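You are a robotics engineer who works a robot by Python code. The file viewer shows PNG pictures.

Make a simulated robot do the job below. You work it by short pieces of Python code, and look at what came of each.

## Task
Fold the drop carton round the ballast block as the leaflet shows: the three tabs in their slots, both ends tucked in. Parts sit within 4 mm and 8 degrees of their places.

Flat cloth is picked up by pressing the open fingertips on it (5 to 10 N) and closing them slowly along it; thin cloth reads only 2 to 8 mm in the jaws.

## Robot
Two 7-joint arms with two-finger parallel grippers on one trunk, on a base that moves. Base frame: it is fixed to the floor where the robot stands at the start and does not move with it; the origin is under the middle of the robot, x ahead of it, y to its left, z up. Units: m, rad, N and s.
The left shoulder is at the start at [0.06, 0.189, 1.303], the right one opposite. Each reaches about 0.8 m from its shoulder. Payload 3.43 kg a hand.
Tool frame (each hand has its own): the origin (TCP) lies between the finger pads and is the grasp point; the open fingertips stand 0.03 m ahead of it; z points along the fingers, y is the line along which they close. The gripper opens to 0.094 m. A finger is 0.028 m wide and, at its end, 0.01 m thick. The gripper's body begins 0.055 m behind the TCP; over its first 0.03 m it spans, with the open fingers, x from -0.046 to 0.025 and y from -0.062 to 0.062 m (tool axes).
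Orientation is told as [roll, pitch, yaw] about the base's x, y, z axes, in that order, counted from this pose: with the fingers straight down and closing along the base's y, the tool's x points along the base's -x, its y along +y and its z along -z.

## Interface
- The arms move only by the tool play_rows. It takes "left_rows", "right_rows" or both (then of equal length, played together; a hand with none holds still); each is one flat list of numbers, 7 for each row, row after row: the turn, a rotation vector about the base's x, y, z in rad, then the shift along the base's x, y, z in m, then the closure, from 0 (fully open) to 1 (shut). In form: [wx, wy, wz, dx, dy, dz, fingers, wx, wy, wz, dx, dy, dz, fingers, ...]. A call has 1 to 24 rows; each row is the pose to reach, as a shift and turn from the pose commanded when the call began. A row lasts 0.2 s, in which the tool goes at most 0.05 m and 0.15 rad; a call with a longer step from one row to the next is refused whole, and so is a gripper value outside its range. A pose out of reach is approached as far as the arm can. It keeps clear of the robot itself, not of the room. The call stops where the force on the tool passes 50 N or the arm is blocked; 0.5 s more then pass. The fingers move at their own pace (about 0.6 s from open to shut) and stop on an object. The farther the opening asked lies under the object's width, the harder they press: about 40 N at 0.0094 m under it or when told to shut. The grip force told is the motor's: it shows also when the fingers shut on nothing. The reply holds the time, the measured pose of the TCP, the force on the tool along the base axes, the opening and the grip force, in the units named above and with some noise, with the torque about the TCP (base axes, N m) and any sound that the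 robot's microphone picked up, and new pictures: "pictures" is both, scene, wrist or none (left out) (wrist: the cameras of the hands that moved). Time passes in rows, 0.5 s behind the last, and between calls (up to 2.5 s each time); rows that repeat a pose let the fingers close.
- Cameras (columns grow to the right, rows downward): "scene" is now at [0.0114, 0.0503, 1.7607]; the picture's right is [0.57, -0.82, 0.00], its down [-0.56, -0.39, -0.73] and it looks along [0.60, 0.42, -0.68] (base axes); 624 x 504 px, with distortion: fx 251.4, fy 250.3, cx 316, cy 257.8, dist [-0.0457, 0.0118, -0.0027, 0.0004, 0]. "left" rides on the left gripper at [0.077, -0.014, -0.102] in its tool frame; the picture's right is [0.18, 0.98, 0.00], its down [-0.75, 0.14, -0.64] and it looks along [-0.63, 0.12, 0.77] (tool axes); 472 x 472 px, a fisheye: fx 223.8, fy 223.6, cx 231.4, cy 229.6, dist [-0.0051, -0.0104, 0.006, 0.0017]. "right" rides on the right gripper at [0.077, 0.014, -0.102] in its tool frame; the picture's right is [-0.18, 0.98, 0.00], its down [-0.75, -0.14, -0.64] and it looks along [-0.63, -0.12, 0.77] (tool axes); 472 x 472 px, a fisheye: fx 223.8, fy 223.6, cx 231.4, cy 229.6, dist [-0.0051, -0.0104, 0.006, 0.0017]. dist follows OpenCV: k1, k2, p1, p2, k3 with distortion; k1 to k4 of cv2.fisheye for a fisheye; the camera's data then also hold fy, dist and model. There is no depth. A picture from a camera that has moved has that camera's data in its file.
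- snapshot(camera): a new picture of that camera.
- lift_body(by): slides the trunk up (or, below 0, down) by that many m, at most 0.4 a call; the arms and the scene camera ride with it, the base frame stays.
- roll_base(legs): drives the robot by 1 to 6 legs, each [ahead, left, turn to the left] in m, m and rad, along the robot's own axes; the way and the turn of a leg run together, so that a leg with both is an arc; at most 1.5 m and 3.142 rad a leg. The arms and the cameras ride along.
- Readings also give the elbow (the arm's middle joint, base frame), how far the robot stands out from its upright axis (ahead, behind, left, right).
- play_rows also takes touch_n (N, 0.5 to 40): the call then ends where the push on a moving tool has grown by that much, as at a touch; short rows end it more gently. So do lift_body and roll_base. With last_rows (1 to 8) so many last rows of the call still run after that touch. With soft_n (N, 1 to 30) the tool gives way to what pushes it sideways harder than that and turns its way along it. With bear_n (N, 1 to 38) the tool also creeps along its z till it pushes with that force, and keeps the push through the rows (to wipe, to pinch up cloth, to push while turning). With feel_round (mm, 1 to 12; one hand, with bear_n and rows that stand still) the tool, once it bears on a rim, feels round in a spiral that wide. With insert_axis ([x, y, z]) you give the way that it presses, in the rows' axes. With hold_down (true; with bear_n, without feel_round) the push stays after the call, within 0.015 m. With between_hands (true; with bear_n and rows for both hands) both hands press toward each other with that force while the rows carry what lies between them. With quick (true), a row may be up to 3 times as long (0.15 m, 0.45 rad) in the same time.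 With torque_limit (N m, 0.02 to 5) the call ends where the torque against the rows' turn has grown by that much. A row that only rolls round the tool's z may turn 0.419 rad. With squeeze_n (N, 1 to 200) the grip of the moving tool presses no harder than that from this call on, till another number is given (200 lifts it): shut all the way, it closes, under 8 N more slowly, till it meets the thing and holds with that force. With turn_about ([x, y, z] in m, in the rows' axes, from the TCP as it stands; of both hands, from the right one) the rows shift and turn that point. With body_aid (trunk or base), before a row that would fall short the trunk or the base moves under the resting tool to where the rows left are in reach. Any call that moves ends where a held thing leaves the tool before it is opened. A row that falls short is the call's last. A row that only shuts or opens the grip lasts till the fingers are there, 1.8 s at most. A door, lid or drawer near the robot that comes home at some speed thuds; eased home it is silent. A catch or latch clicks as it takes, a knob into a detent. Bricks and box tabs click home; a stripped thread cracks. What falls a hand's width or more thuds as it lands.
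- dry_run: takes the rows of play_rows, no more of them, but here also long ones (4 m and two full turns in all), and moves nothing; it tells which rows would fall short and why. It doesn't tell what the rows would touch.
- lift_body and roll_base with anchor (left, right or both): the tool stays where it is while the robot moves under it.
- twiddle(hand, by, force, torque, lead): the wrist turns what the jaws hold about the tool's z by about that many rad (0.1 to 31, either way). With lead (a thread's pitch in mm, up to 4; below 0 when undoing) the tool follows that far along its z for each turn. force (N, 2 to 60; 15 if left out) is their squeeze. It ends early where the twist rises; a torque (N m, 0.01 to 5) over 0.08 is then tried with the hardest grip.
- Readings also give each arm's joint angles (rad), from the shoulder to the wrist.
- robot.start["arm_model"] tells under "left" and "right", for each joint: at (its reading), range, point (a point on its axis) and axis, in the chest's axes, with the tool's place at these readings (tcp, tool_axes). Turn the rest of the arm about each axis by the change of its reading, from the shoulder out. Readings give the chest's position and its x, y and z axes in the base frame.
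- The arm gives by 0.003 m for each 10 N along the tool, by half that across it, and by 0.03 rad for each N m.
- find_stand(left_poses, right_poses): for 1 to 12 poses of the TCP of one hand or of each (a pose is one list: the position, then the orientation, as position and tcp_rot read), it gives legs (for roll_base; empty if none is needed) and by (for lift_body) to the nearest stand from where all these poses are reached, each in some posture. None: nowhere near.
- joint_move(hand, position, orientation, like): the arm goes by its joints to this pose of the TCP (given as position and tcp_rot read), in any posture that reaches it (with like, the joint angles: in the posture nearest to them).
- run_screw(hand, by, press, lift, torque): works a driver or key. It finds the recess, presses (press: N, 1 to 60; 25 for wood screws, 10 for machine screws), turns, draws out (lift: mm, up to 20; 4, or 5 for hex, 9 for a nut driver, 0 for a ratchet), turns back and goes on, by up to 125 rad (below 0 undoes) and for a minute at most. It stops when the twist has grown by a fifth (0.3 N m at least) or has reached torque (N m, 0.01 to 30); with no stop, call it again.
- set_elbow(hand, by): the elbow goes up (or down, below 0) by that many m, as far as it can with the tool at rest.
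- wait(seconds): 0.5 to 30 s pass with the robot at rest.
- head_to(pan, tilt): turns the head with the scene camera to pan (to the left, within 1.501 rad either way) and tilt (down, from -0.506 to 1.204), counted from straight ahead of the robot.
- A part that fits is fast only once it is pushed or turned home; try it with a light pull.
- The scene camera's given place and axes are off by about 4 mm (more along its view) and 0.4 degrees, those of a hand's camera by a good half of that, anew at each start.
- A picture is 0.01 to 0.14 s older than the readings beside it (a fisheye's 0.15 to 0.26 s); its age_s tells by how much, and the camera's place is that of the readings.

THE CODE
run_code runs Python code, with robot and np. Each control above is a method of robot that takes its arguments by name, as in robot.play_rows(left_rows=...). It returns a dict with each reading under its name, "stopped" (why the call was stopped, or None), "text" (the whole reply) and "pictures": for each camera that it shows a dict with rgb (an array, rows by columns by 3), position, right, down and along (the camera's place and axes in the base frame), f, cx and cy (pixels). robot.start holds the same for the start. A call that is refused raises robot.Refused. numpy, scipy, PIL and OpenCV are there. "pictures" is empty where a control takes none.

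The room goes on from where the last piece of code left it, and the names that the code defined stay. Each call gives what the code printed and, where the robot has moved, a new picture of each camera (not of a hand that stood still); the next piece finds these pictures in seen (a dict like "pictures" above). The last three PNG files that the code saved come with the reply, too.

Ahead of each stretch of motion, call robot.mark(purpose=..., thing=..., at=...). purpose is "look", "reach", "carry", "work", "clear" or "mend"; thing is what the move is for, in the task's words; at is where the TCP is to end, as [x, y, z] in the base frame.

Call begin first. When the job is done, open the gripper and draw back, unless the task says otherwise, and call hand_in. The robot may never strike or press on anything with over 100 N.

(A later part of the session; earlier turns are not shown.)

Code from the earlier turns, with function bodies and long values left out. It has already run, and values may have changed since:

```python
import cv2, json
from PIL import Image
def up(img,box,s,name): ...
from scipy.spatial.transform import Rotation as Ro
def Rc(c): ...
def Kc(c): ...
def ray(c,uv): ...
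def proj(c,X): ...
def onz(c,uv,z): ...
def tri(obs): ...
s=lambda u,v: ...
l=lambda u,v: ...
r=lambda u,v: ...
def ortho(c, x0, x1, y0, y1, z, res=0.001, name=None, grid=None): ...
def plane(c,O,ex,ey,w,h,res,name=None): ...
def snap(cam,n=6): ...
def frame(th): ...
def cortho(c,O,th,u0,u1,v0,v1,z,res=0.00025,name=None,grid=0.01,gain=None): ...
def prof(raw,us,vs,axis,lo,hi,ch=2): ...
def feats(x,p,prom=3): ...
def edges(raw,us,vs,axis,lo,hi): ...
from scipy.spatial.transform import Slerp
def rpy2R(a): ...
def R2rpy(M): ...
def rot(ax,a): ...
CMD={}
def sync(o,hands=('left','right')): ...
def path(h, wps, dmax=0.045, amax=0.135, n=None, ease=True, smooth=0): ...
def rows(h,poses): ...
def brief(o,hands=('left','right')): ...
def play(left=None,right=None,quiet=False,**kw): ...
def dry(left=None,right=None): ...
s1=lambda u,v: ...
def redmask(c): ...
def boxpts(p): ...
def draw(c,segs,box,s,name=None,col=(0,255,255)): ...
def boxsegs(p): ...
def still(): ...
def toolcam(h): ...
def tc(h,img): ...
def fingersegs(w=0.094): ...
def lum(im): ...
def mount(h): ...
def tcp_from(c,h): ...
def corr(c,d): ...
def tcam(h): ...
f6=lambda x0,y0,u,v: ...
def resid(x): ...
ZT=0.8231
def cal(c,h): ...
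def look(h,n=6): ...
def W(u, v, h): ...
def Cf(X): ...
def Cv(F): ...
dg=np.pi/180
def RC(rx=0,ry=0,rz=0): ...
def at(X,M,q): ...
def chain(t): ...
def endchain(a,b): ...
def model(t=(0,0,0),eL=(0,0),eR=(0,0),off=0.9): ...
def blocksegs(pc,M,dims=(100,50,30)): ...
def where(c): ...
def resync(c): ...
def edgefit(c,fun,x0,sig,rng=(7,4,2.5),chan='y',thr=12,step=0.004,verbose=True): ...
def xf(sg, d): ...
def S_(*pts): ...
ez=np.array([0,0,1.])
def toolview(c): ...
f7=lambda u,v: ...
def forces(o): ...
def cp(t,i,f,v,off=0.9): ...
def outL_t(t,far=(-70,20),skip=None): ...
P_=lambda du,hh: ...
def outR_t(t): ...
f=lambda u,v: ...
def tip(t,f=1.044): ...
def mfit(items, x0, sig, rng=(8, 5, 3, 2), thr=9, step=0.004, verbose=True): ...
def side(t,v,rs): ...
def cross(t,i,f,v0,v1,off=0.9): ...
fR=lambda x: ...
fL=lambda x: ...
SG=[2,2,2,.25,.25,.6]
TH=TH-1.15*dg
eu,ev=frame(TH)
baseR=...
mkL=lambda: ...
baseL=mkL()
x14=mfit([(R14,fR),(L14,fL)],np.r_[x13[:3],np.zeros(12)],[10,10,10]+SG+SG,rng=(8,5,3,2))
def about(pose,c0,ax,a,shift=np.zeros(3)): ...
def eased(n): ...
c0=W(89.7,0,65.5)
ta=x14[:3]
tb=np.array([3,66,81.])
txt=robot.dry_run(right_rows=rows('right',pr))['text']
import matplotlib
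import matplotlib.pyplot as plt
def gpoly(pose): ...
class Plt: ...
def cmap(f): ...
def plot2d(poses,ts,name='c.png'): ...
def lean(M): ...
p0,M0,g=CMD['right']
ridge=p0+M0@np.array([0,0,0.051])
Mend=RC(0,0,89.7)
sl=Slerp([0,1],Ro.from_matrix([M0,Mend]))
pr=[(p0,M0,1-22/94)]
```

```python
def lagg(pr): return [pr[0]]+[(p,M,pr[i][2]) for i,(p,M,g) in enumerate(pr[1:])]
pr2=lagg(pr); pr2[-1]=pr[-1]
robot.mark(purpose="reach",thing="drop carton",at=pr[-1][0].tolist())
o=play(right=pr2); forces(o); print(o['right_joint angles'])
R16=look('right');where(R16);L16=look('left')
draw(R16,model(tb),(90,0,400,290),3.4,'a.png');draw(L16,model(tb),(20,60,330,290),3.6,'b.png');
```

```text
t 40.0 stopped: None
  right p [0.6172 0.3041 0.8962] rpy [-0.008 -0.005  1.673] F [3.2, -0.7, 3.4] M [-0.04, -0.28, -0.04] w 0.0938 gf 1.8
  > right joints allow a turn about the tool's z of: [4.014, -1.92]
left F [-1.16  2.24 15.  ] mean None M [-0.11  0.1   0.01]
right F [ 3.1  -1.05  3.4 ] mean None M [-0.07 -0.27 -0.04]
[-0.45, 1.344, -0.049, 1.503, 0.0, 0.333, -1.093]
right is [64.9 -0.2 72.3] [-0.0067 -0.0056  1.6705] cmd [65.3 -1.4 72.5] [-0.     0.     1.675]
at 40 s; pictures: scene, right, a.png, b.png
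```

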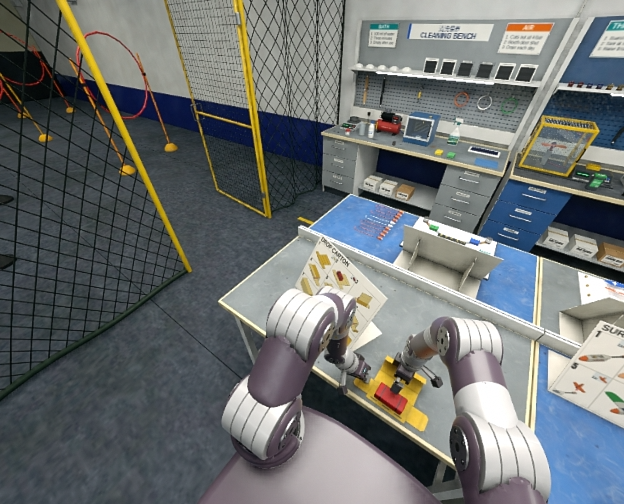

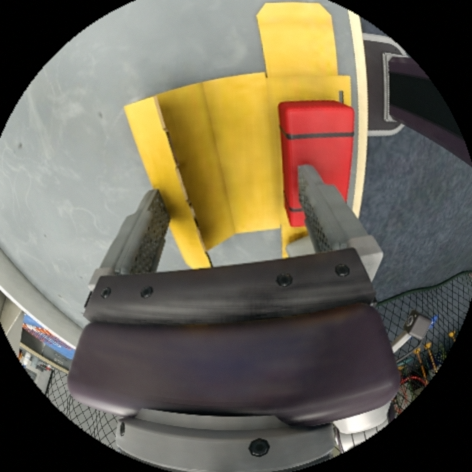

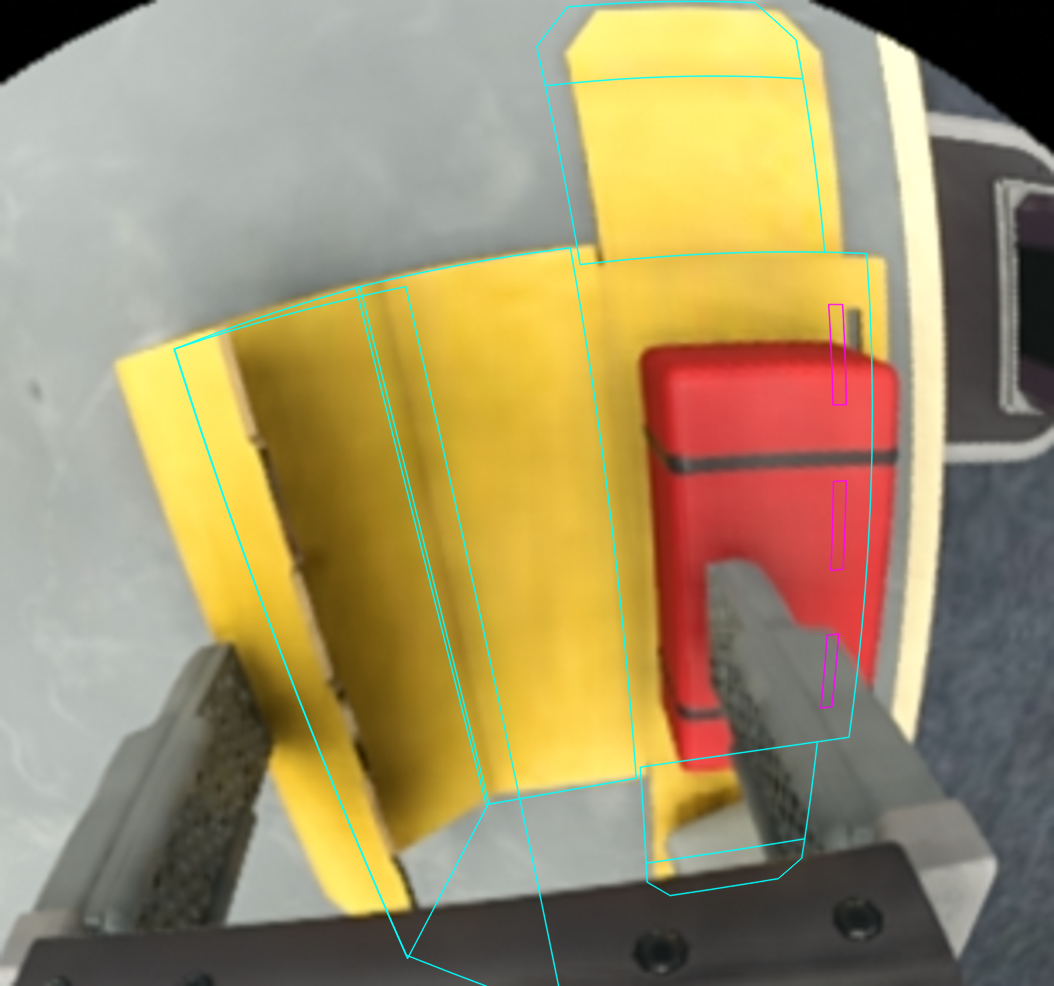

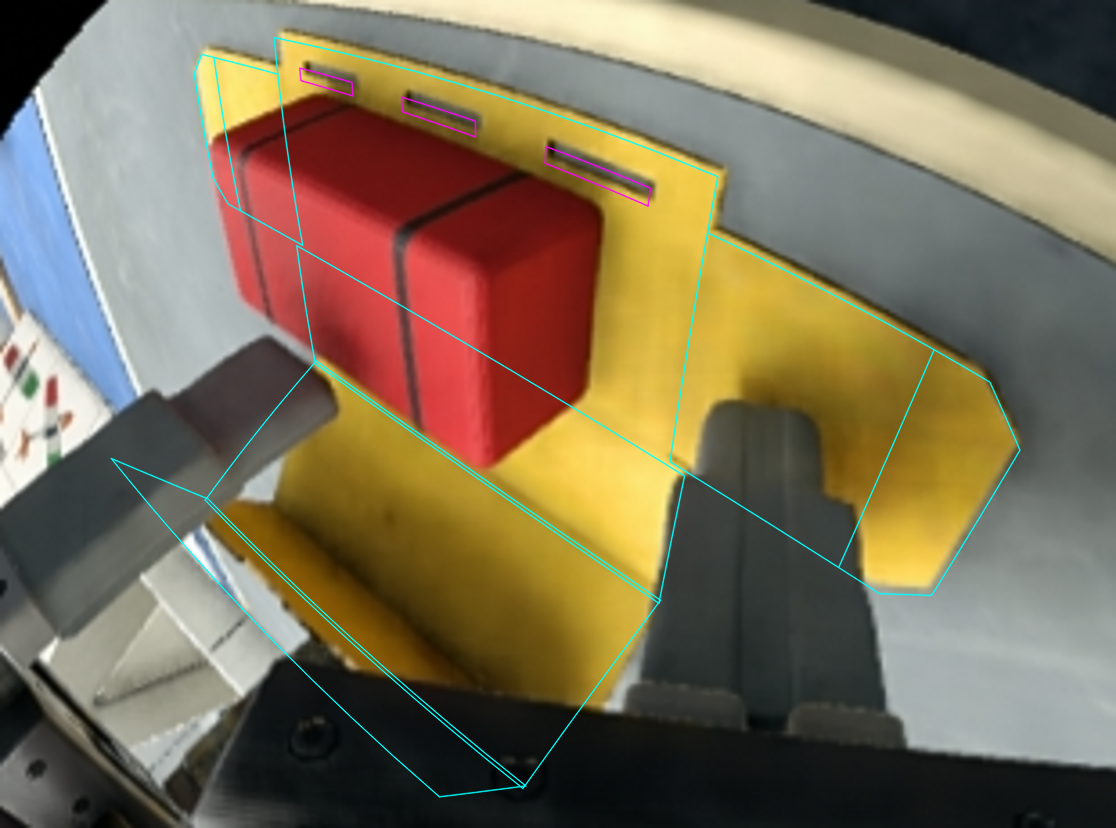

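```python
fR=lambda x:xf(baseR+side(x[:3],-74.3,[(0,0,1),(1,0,1),(2,0,1)])+side(x[:3],74.3,[(0,.2,1),(1,0,.5)])+cross(x[:3],1,1,-74,-25,-.9)+cross(x[:3],2,1,-74,-58,.8)+cross(x[:3],2,1,-33,-14,.8)+cross(x[:3],2,1,14,33,.8),x[3:9])
fL=lambda x:xf(baseL+side(x[:3],-74.3,[(1,0.6,1),(2,0,1)])+side(x[:3],74.3,[(1,0,.45)])+cross(x[:3],2,1,-70,0,-.5),x[9:15])
x16=mfit([(R16,fR),(L16,fL)],np.r_[0,42,75,-4,0,0,0,0,-.5,-1,0,0,0,0,-.5],[4,10,10]+SG+SG,rng=(14,8,5,3,2))
draw(R16,xf(model(x16[:3]),x16[3:9]),(90,0,400,290),3.4,'a.png');draw(L16,xf(model(x16[:3]),x16[9:15]),(20,60,330,290),3.6,'b.png');
print(chain(x16[:3])); plot2d([CMD['right']],[x16[:3]])
```

```text
n [(110, 113), (105, 123)] med px 0.12 
 x [ 0.  33.5 82.5 -4.   0.6 -0.7  0.1 -0.  -0.9 -0.7 -0.4 -1.1 -0.1  0.5 -0.6] 
 sd [0.8 1.6 1.3 0.2 0.1 0.4 0.1 0.2 0.1 0.2 0.1 0.3 0.1 0.5 0.1]
[[ 30.5     -0.9   ]
 [ 76.5     -0.8667]
 [125.8534  31.8271]
 [105.9982  72.5439]]
at 40 s; pictures: a.png, b.png, c.png
```

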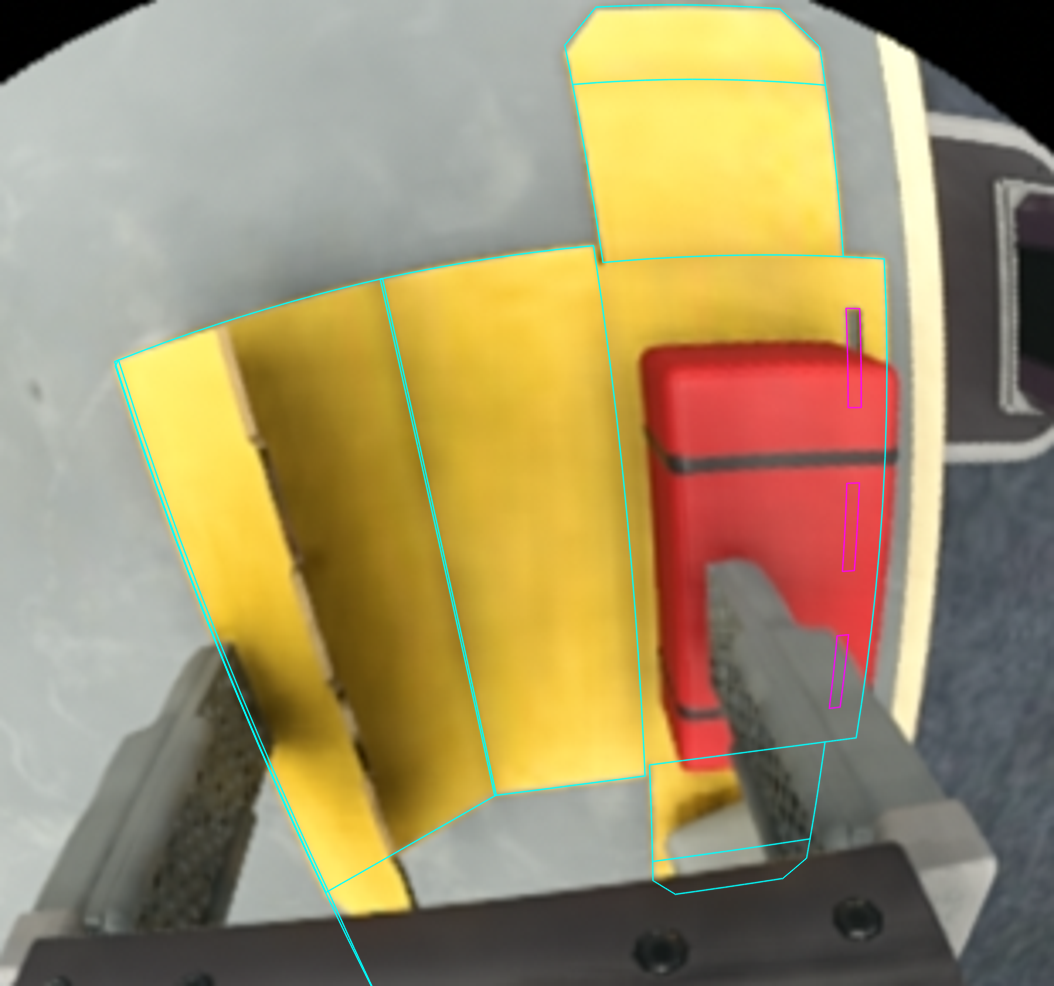

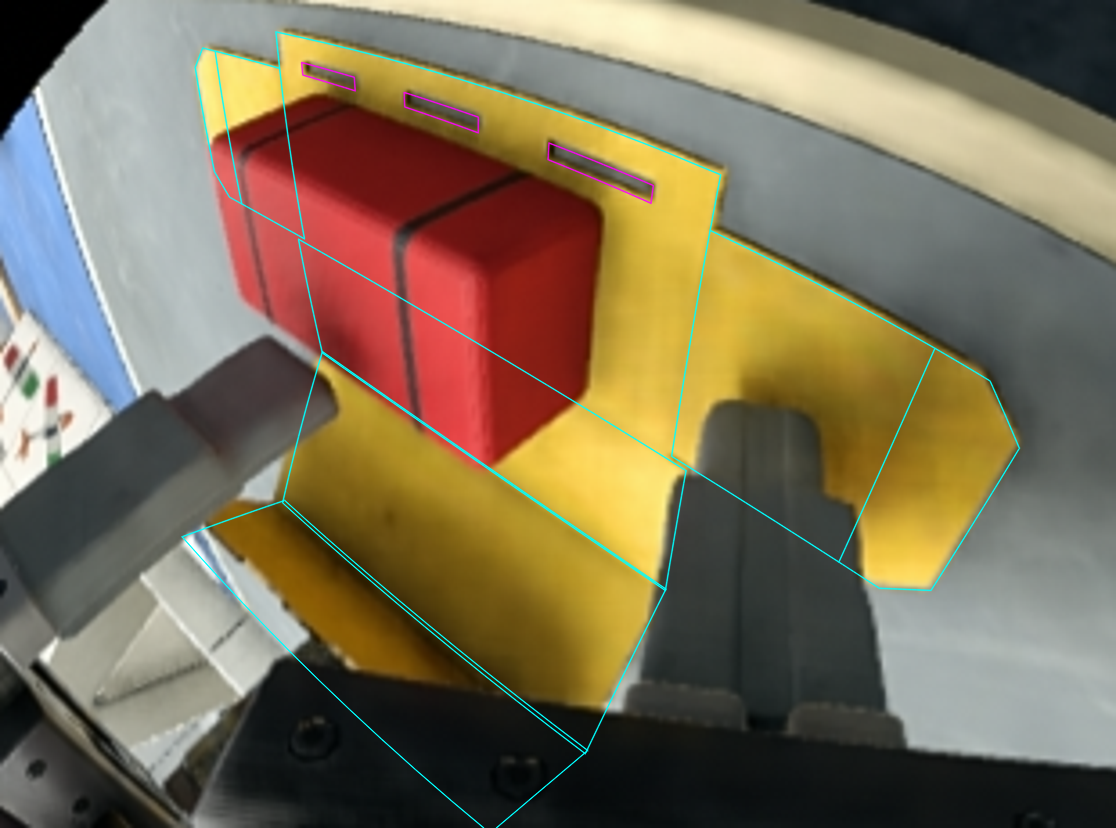

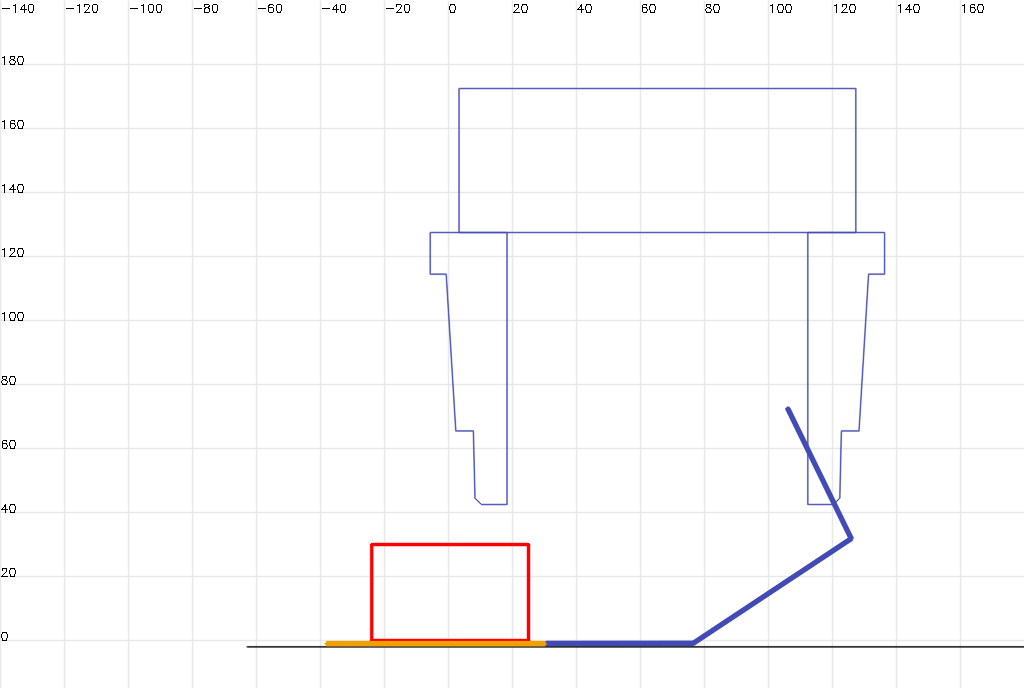

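```python
x16=mfit([(R16,fR),(L16,fL)],np.r_[0,34,98,x16[3:]],[4,10,10]+SG+SG,rng=(10,6,3,2))
draw(R16,xf(model(x16[:3]),x16[3:9]),(90,0,400,290),3.4,'a.png');draw(L16,xf(model(x16[:3]),x16[9:15]),(20,60,330,290),3.6,'b.png');
print(chain(x16[:3]))
```

```text
n [(110, 113), (111, 123)] med px 0.13 
 x [  1.1  35.6 100.9  -3.7   0.7  -1.   -0.    0.2  -1.   -0.7  -0.4  -1.   -0.1   0.4  -0.6] 
 sd [1.  1.4 1.1 0.2 0.1 0.4 0.1 0.5 0.1 0.2 0.1 0.3 0.1 0.4 0.1]
[[ 30.5     -0.9   ]
 [ 76.4919  -0.0374]
 [123.9505  35.3508]
 [ 90.4935  65.8912]]
at 40 s; pictures: a.png, b.png
```

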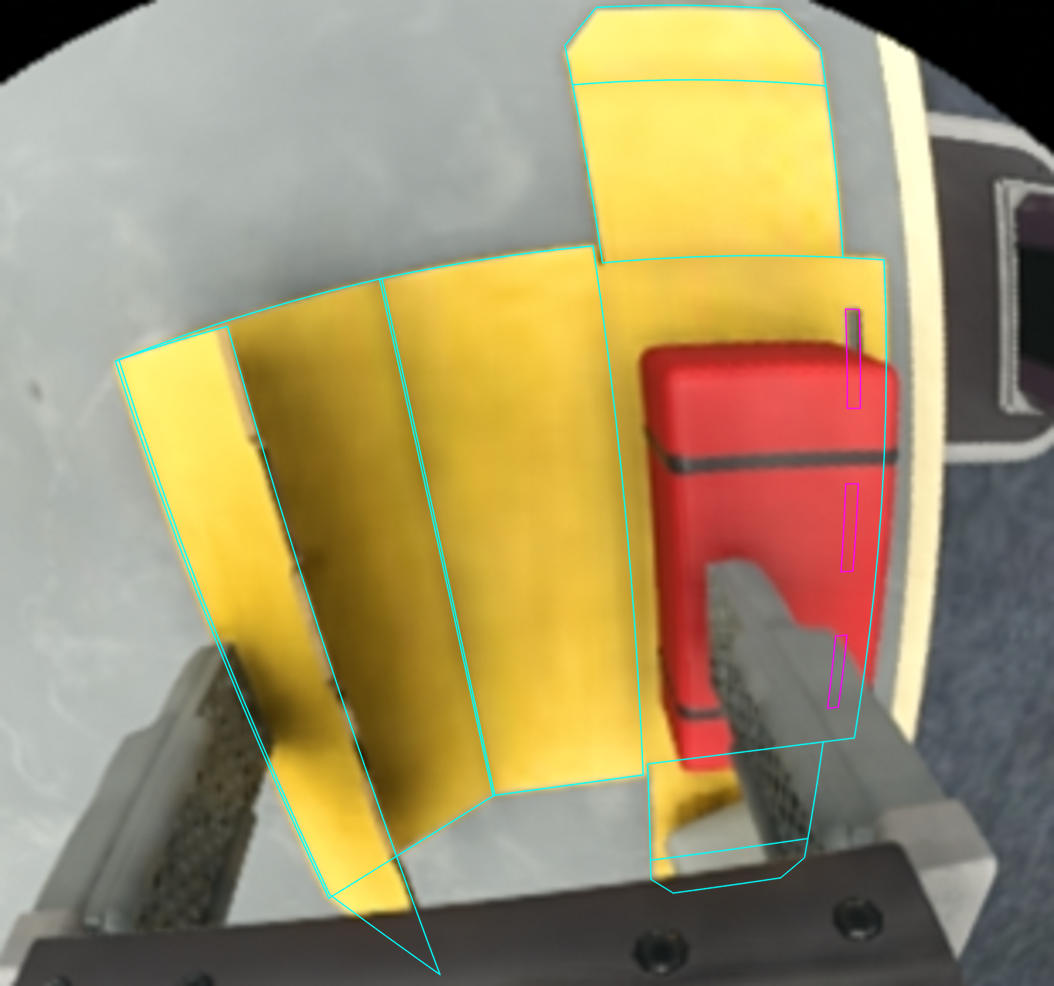

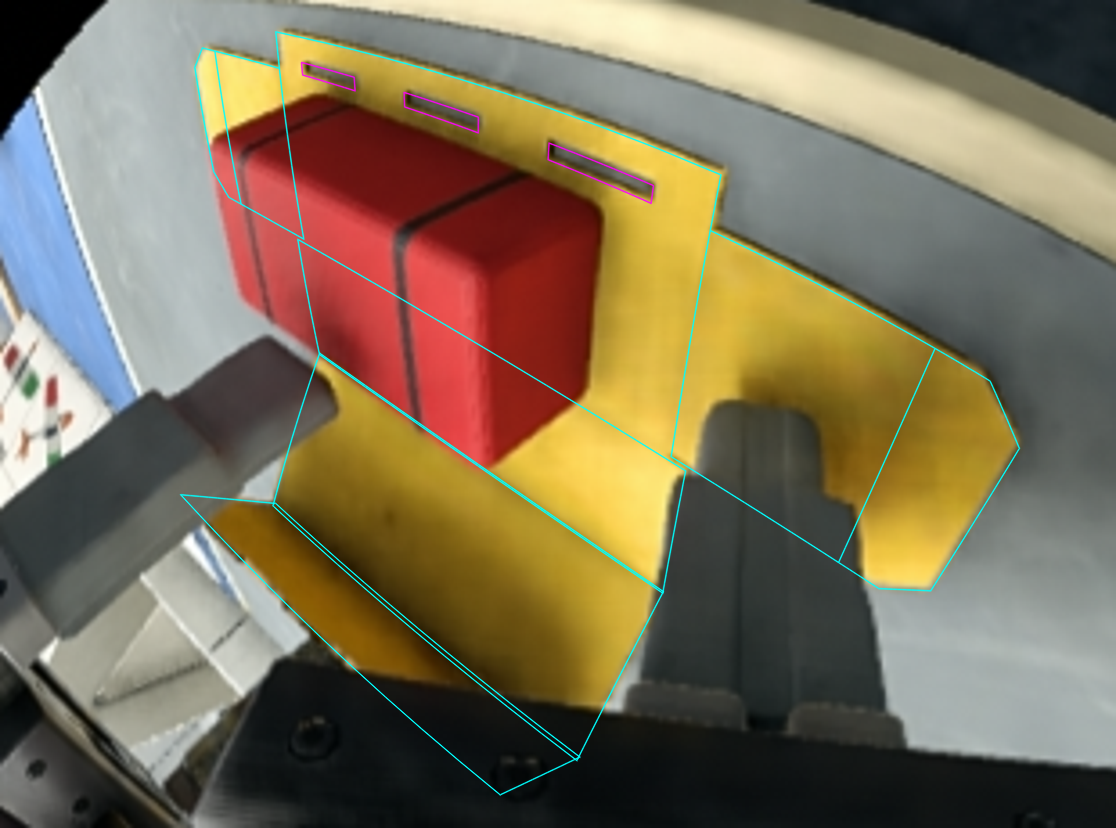

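```python
o=robot.wait(seconds=1.0); forces(o); print(o['right_width'],o['right_gripper_force'])
R17=look('right');where(R17);L17=look('left')
x17=mfit([(R17,fR),(L17,fL)],x16,[4,10,10]+SG+SG,rng=(6,3,2))
def hmom(t,pt,F):
    q=chain(t); return np.round([((pt[0]-a[0])*F[1]-(pt[1]-a[1])*F[0])*1e-3 for a in q[:3]],3)
p,M=tcp_from(R17['raw'],'right'); e=Cf(p+M@np.array([0,-.047,.03]))-x17[3:6]; print(e)
F=-Cv(o['right_mean force']); print(hmom(x17[:3],(e[0],e[2]),(F[0],F[2])))
```

```text
left F [-0.77  1.19 15.1 ] mean [-0.69  1.16 14.55] M [-0.11  0.08  0.  ]
right F [ 3.12 -0.95  4.3 ] mean [ 3.31 -1.15  3.33] M [-0.05 -0.28 -0.05]
0.0938 1.1
right is [65.  -0.2 72.3] [-0.0056 -0.0059  1.6702] cmd [65.3 -1.4 72.5] [-0.     0.     1.675]
n [(109, 112), (113, 125)] med px 0.12 
 x [  1.4  35.5 102.   -3.2   0.3  -1.7  -0.1   0.3  -0.9  -0.5  -0.4  -1.3  -0.1   0.3  -0.6] 
 sd [0.7 1.2 0.9 0.2 0.1 0.4 0.1 0.2 0.1 0.3 0.1 0.4 0.2 0.3 0.1]
[115.3239  -0.8795  44.2592]
[-0.133  0.016  0.057]
at 41 s; pictures: scene
```

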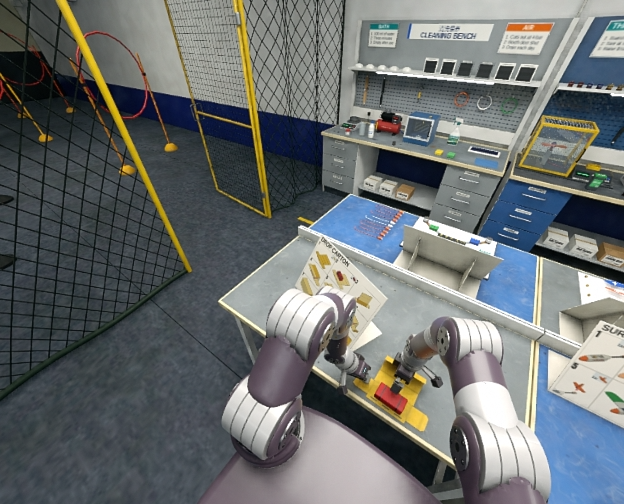

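```python
O=(W(-3.0,0.3,0))[:2].copy(); TH=TH-0.75*dg; ZT=ZT-0.001; eu,ev=frame(TH)
mkR=lambda:S_((29,-75,0),(29,-120,0))+S_((-37.8,-70,0),(-37.8,-55,0))+S_((-27,-72,0),(-27,-120,0))+S_((-37.8,-70.2,0),(-28,-70.2,0))+S_((-18,-130.5,0),(20,-130.5,0))
baseR=mkR(); baseL=mkL()
VR=Cf(CMD['right'][0])[1]
def EP(u,h,lam,w=94):
    M=RC(0,lam,90); return (at(W(u,VR,h),M,(0,-w/2,30)),M,float(np.clip(1-w/94,0,1)))
p0,M0,g=CMD['right']; print('E now',Cf(p0+M0@np.array([0,-.047,.03])),VR)
def onridge(t2,d,lam,off=1.2):
    r=chain((1,t2,0))[2]; l=lam*dg
    return EP(r[0]-d*np.sin(l)+off*np.cos(l),r[1]-d*np.cos(l)-off*np.sin(l),lam)
pr=[EP(119,45,2),EP(127,46,7),EP(133,41,13),EP(132,29,19),EP(126,19,22),onridge(37,14,24),onridge(47,18,25),onridge(56,27,25),onridge(62,37,25),onridge(65,44,25)]
for q in pr: print(Cf(q[0]+q[1]@np.array([0,-.047,.03])).round(1))
plot2d(pr,[(1,35,102),(1,35,80),(1,30,60),(1,30,55),(1,30,55),(1,37,55),(1,47,55),(1,56,55),(1,62,55),(1,65,55)]); dry(right=pr)
```

```text
E now [115.2934  -0.4054  43.4922] -0.774506781364768
[119.   -0.8  45. ]
[127.   -0.8  46. ]
[133.   -0.8  41. ]
[132.   -0.8  29. ]
[126.   -0.8  19. ]
[118.5  -0.8  23.1]
[109.6  -0.8  27.1]
[98.4 -0.8 24.6]
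[88.8 -0.8 18.6]
[83.1 -0.8 13.6]
right hand would fall short: row 4, 5, 6, 7, 8, 9, 10 (row 4: joint 6 at its end (1 is at the shoulder); short by 0.004 m and 0.052 rad; no clear posture reaches the last pose from here; it does with the base 0.1 m ahead and 0.0 to the left; it does with the tool turned by [0.017, -0.262, 0.0] rad about the base axes; with body_aid the robot looks for a place from which the rows are in reach)
at 41 s; pictures: scene, c.png
```

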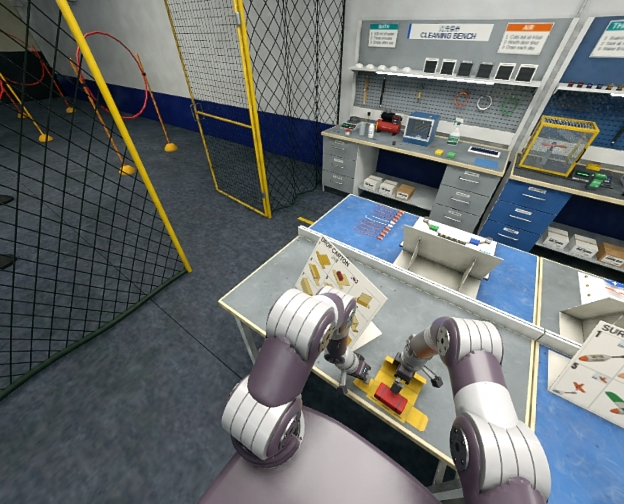

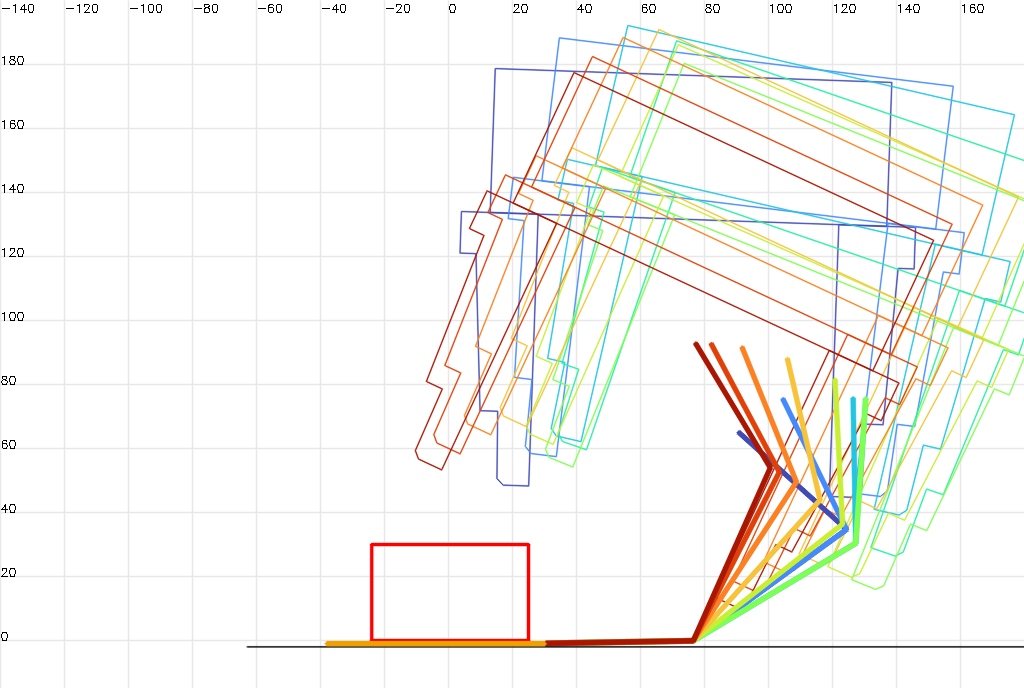

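```python
def plan(la,lb):
    return [EP(119,45,2),EP(127,46,la*.5),EP(133,41,la*.9),EP(132,30,la),EP(127,21,la),onridge(39,13,la),onridge(51,16,(la+lb)/2),onridge(63,25,lb),onridge(71,34,lb),onridge(90-lb-1,42.5,lb)]
for la,lb in((14,18),(12,16),(11,14)):
    print(la,lb); dry(right=plan(la,lb))
```

```text
14 18
every row is in reach
12 16
every row is in reach
11 14
every row is in reach
at 41 s; pictures: scene
```

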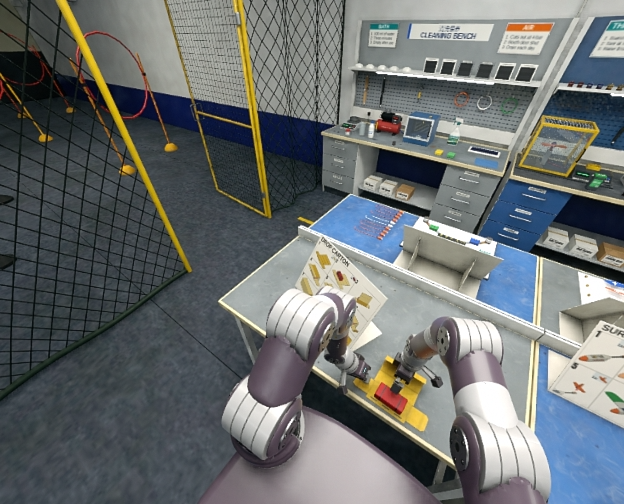

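```python
pr=plan(13.5,17)
robot.mark(purpose="mend",thing="drop carton",at=pr[4][0].tolist())
o=play(right=pr[:4]+[EP(129,22,13.5)]); forces(o); print(o['right_joint angles'])
R18=look('right');where(R18);L18=look('left')
draw(R18,model((1,30,55)),(90,0,400,290),3.4,'a.png');draw(L18,model((1,30,55)),(20,60,330,290),3.6,'b.png');
```

```text
t 42.4 stopped: None
  right p [0.6389 0.3059 0.8814] rpy [0.238 0.002 1.667] F [-0.1, 0.0, 0.5] M [0.03, 0.0, -0.02] w 0.0936 gf 0.1
  > right joints allow a turn about the tool's z of: [4.189, -1.745]
left F [-0.56  1.46 13.2 ] mean None M [-0.09  0.09 -0.03]
right F [-0.1   0.01  0.5 ] mean None M [ 0.03 -0.   -0.02]
[-0.387, 1.59, -0.154, 1.087, 0.129, 0.838, -1.244]
right is [91.8  0.4 59.2] [0.2377 0.0025 1.6641] cmd [90.3 -0.8 62.1] [0.2356 0.     1.6671]
at 42 s; pictures: scene, right, a.png, b.png
```

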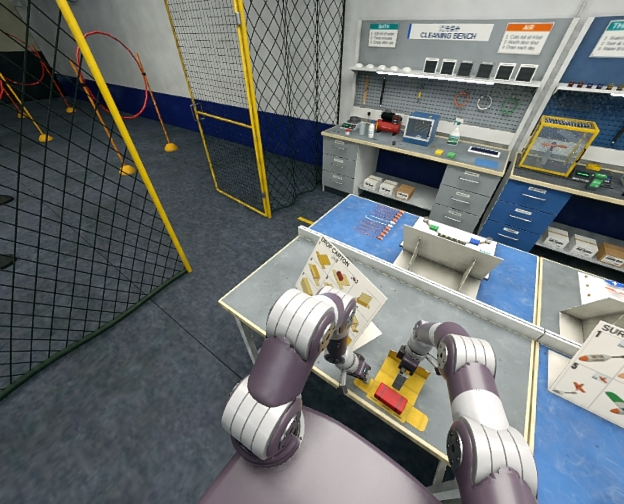

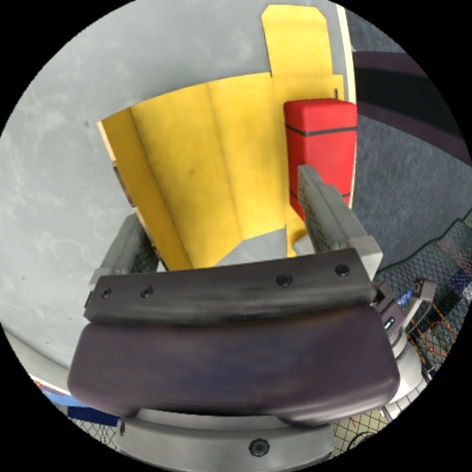

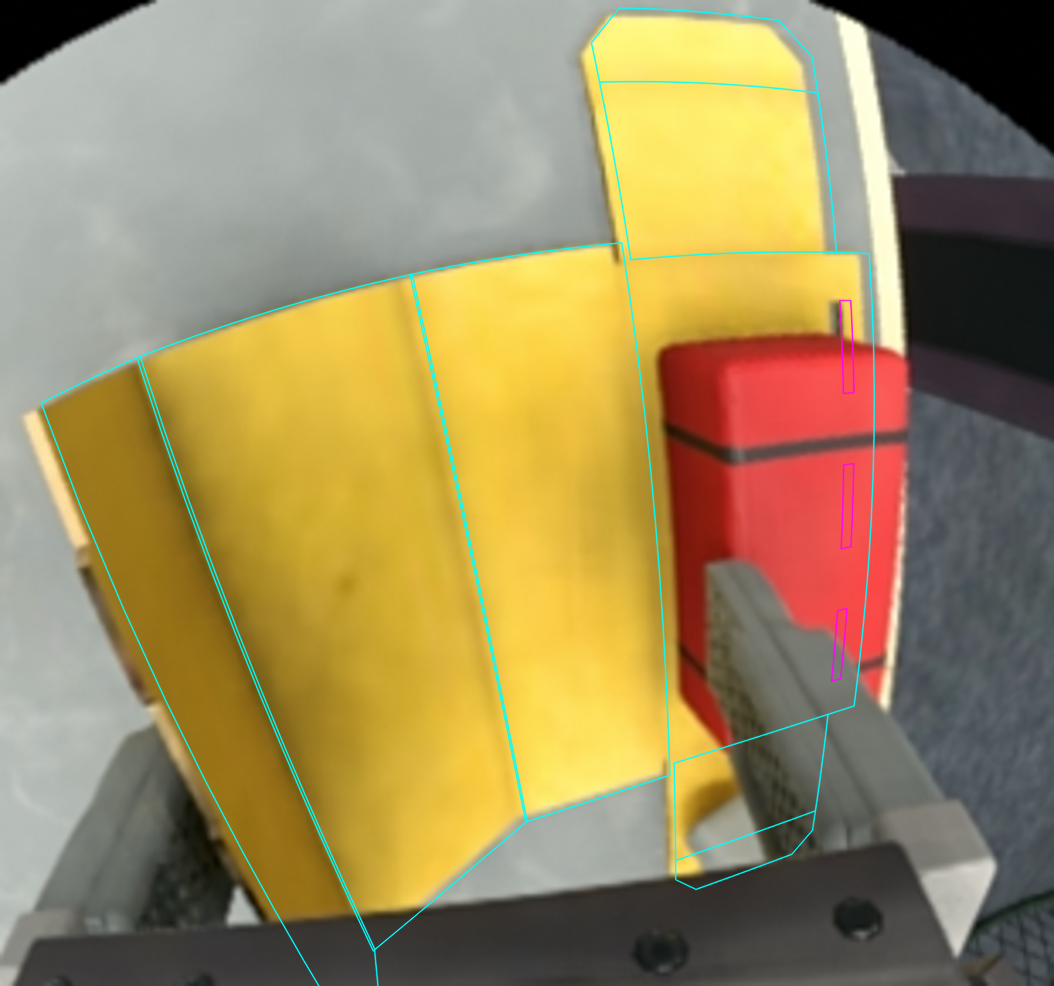

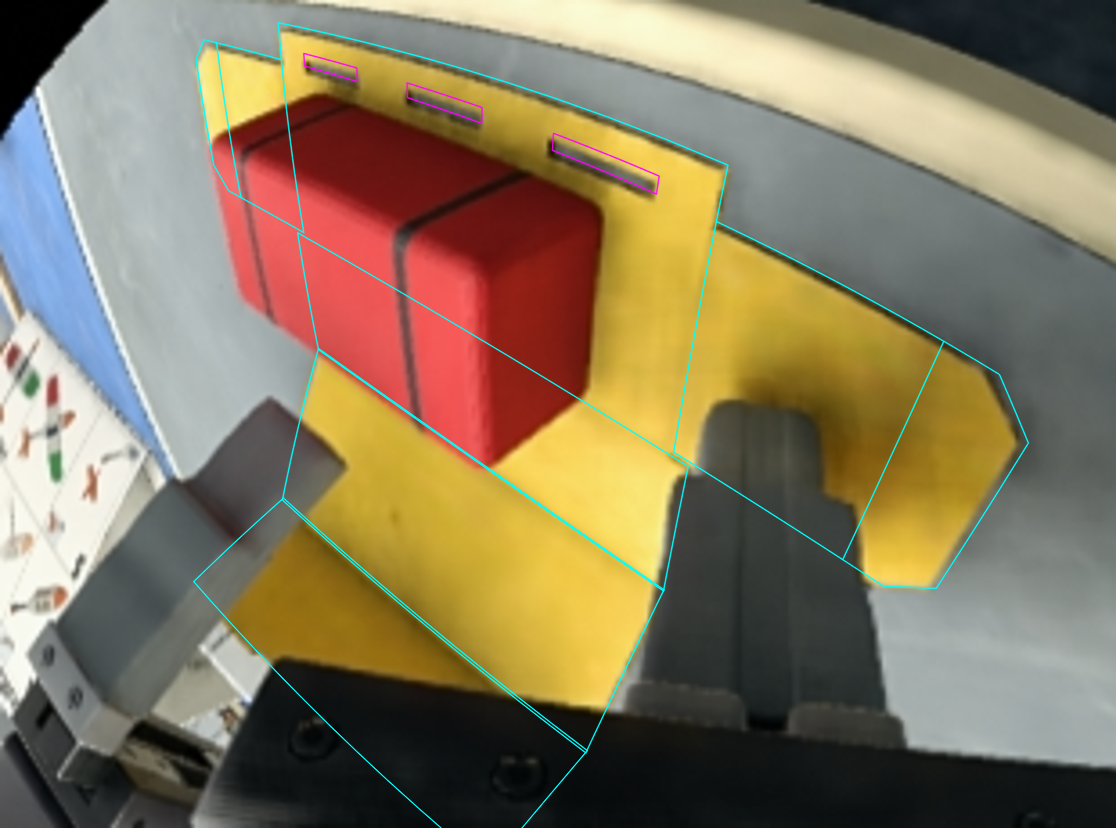

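```python
fR=lambda x:xf(baseR+side(x[:3],-74.3,[(0,0,1),(1,0,1),(2,0,1)])+side(x[:3],74.3,[(0,.2,1),(1,0,.5)])+cross(x[:3],1,1,-74,30,.9)+cross(x[:3],2,1,-74,-58,-.9)+cross(x[:3],2,1,-33,-14,-.9),x[3:9])
fL=lambda x:xf(baseL+side(x[:3],74.3,[(1,0,.4)])+cross(x[:3],2,1,-40,-10,0),x[9:15])
x18=mfit([(R18,fR),(L18,fL)],np.r_[1,30,55,2,0,-2,0,0,0,2,0,0,0,0,0],[4,10,10]+SG+SG,rng=(8,5,3,2))
def true_pose(c,d):
    p,M=tcp_from(c['raw'],c['h'])
    Rz=rot([0,0,1],TH); Q=Rz@Ro.from_rotvec(np.array(d[3:6])*dg).as_matrix()@Rz.T; c0=W(0,0,0); t=Rz@np.array(d[:3])*1e-3
    return c0+Q.T@(p-c0-t),Q.T@M
def Erep(c,d,w=94):
    p,M=true_pose(c,d); q=np.array([0,-w/2,30])*1e-3; pc,Mc,_=CMD[c['h']]
    print('E true',Cf(p+M@q).round(1),'lean %.1f'%lean(M),'| cmd',Cf(pc+Mc@q).round(1),'lean %.1f'%lean(Mc),'yaw err %.1f'%np.degrees(Cv(M[:,1]*1000)[1]/1000))
Erep(R18,x18[3:9]); print(chain(x18[:3]))
```

```text
n [(117, 122), (91, 98)] med px 0.1 
 x [-0.4 33.1 54.3  1.4  0.5 -2.3  0.1 -0.   0.1  2.5 -0.7 -0.2 -0.1  0.1  0.2] 
 sd [0.7 1.1 0.6 0.3 0.1 0.3 0.1 0.2 0.1 0.3 0.1 0.4 0.2 0.3 0.1]
E true [129.   -0.4  21.2] lean 13.6 | cmd [129.   -0.8  22. ] lean 13.5 yaw err 0.3
[[ 30.5     -0.9   ]
 [ 76.4991  -1.1842]
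 [126.2675  30.8743]
 [128.5659  76.116 ]]
at 42 s; pictures: none, as the robot has not moved
```

```python
pr=[onridge(34,10,13.5),onridge(43,10,14),onridge(54,11,15.5),onridge(64,18,17),onridge(70,29,17),onridge(72,38,17),onridge(72.5,42.5,17)]
robot.mark(purpose="work",thing="drop carton",at=pr[-1][0].tolist())
o=play(right=pr); forces(o); print(o['right_joint angles'])
R19=look('right');where(R19);L19=look('left')
draw(R19,model((1,72,54)),(90,0,400,290),3.4,'a.png');draw(L19,model((1,72,54)),(20,60,330,290),3.6,'b.png');
```

```text
t 44.3 stopped: None
  right p [0.5944 0.3024 0.8792] rpy [0.293 0.002 1.666] F [2.5, -0.4, 0.2] M [0.02, -0.07, -0.01] w 0.0939 gf 1.2
  > right joints allow a turn about the tool's z of: [4.189, -1.745]
left F [-0.55  0.56 14.6 ] mean None M [-0.08  0.1  -0.04]
right F [ 2.45 -0.64  0.2 ] mean None M [ 0.01 -0.07 -0.01]
[-0.415, 1.499, -0.087, 1.255, 0.188, 0.747, -1.274]
right is [46.   0.5 56.5] [0.2938 0.0001 1.6656] cmd [45.9 -0.8 58.1] [0.2967 0.     1.6671]
at 44 s; pictures: scene, right, a.png, b.png
```

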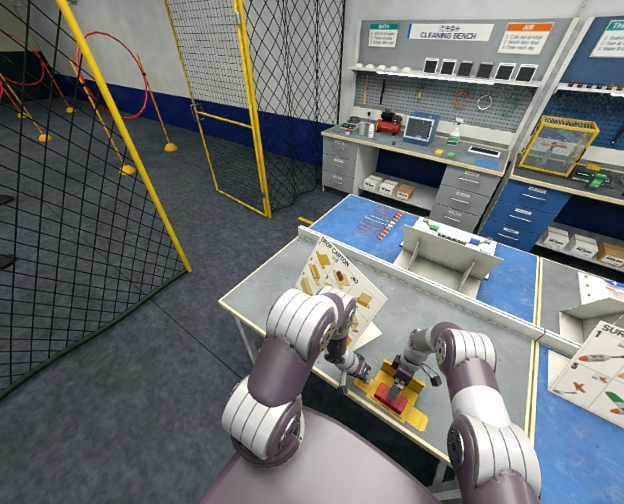

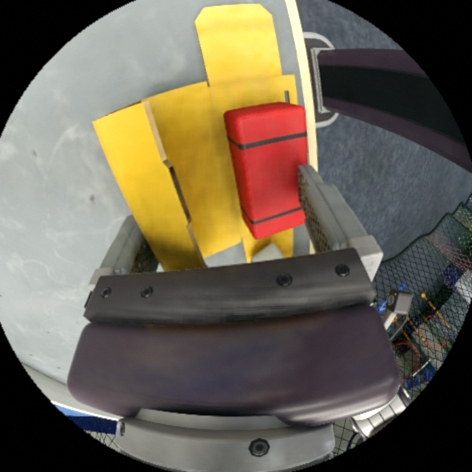

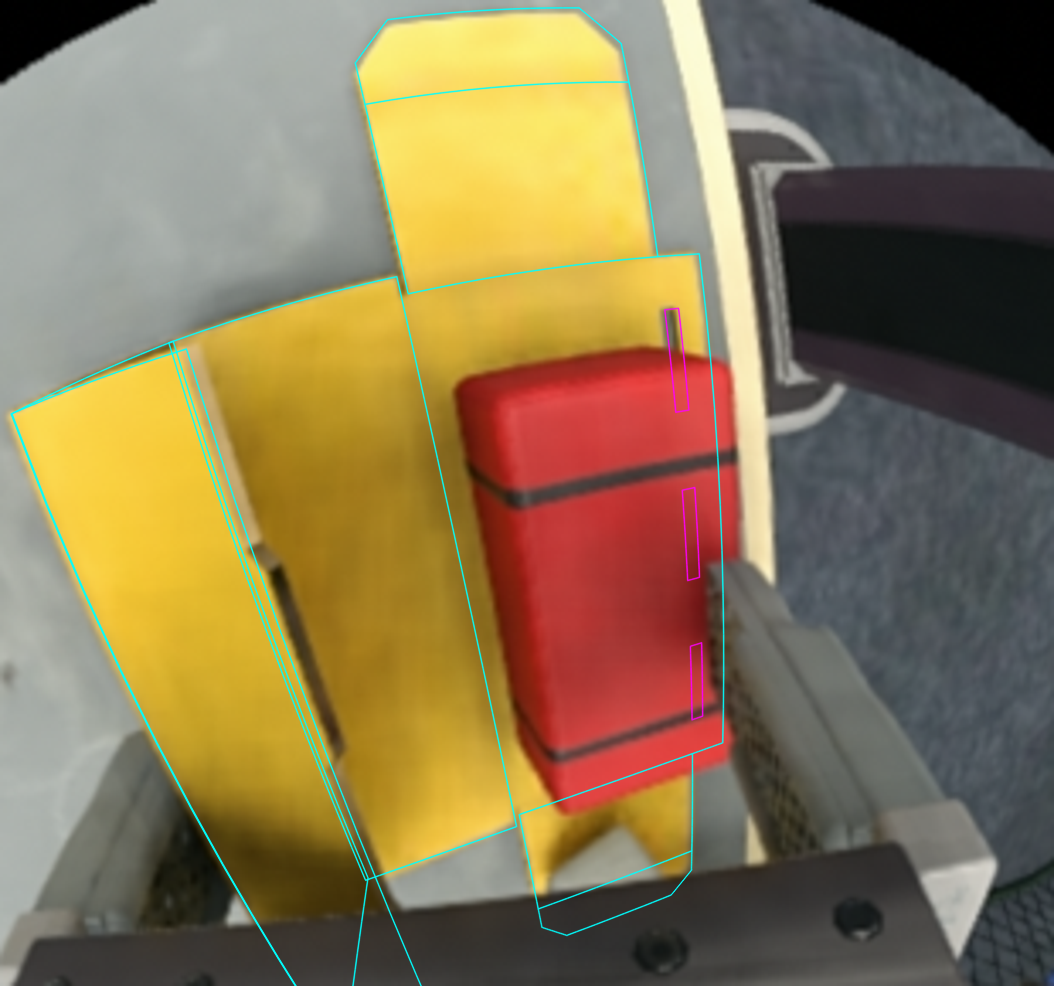

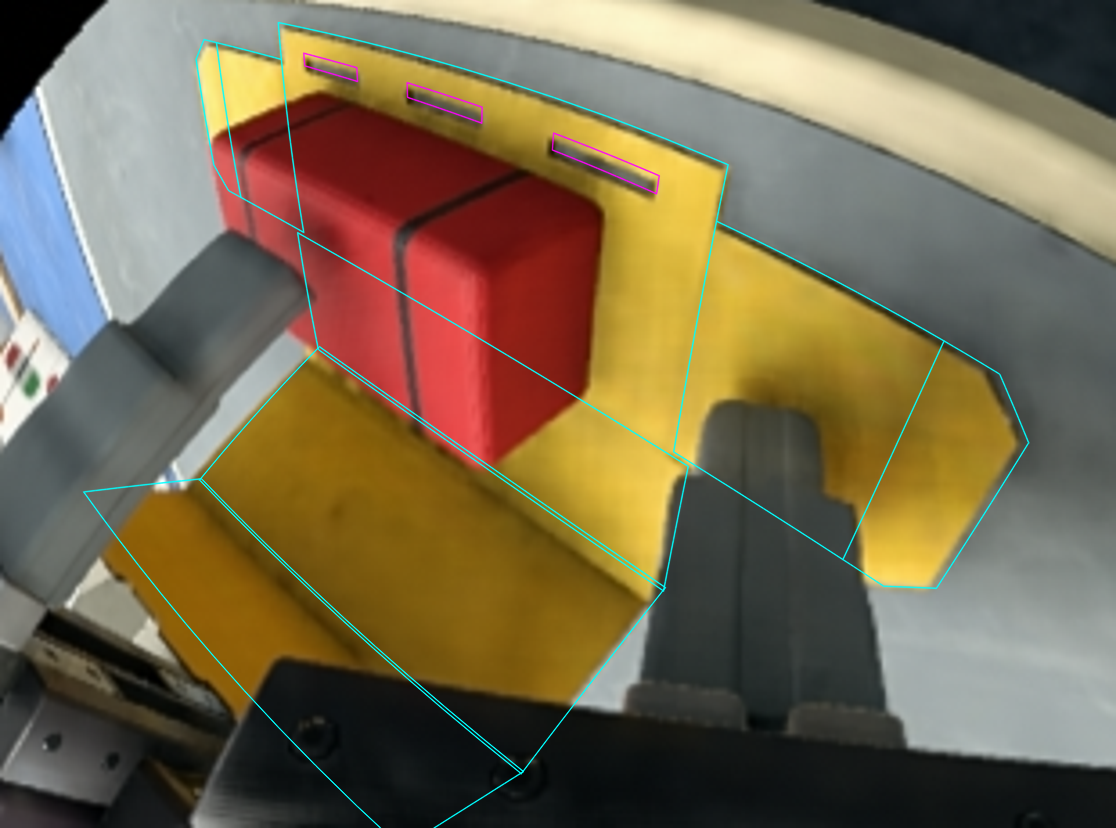

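```python
fR=lambda x:xf(baseR+side(x[:3],-74.3,[(0,0,1),(2,0,1)])+side(x[:3],74.3,[(0,.2,.9)])+cross(x[:3],1,1,-74,-25,-.9)+cross(x[:3],2,1,-74,-58,.9)+cross(x[:3],2,1,-33,-14,.9),x[3:9])
fL=lambda x:xf(baseL+side(x[:3],74.3,[(1,0,.45)])+side(x[:3],-74.3,[(1,0.1,1),(2,0,.4)])+cross(x[:3],0,1,0,70,0.9),x[9:15])
x19=mfit([(R19,fR),(L19,fL)],np.r_[4,70,55,0,0,-1,0,0,0,2.5,-.7,0,0,0,0],[4,10,10]+SG+SG,rng=(8,5,3,2))
Erep(R19,x19[3:9]); print(chain(x19[:3]))
draw(L19,xf(model(x19[:3]),x19[9:15]),(20,60,330,290),3.6,'b.png');
```

```text
n [(86, 86), (119, 126)] med px 0.11 
 x [ 6.8 68.1 50.9  0.1 -0.  -1.8  0.1  0.  -0.1  2.5 -0.7 -0.8 -0.4  0.  -0.3] 
 sd [0.6 0.6 0.5 0.2 0.1 0.2 0.1 0.2 0.1 0.3 0.1 0.5 0.2 0.2 0.2]
E true [82.2  0.6 16. ] lean 16.8 | cmd [82.  -0.8 15.7] lean 17.0 yaw err 0.0
[[30.5    -0.9   ]
 [76.174   4.5672]
 [91.5931 61.7239]
 [65.1063 98.4735]]
at 44 s; pictures: b.png
```

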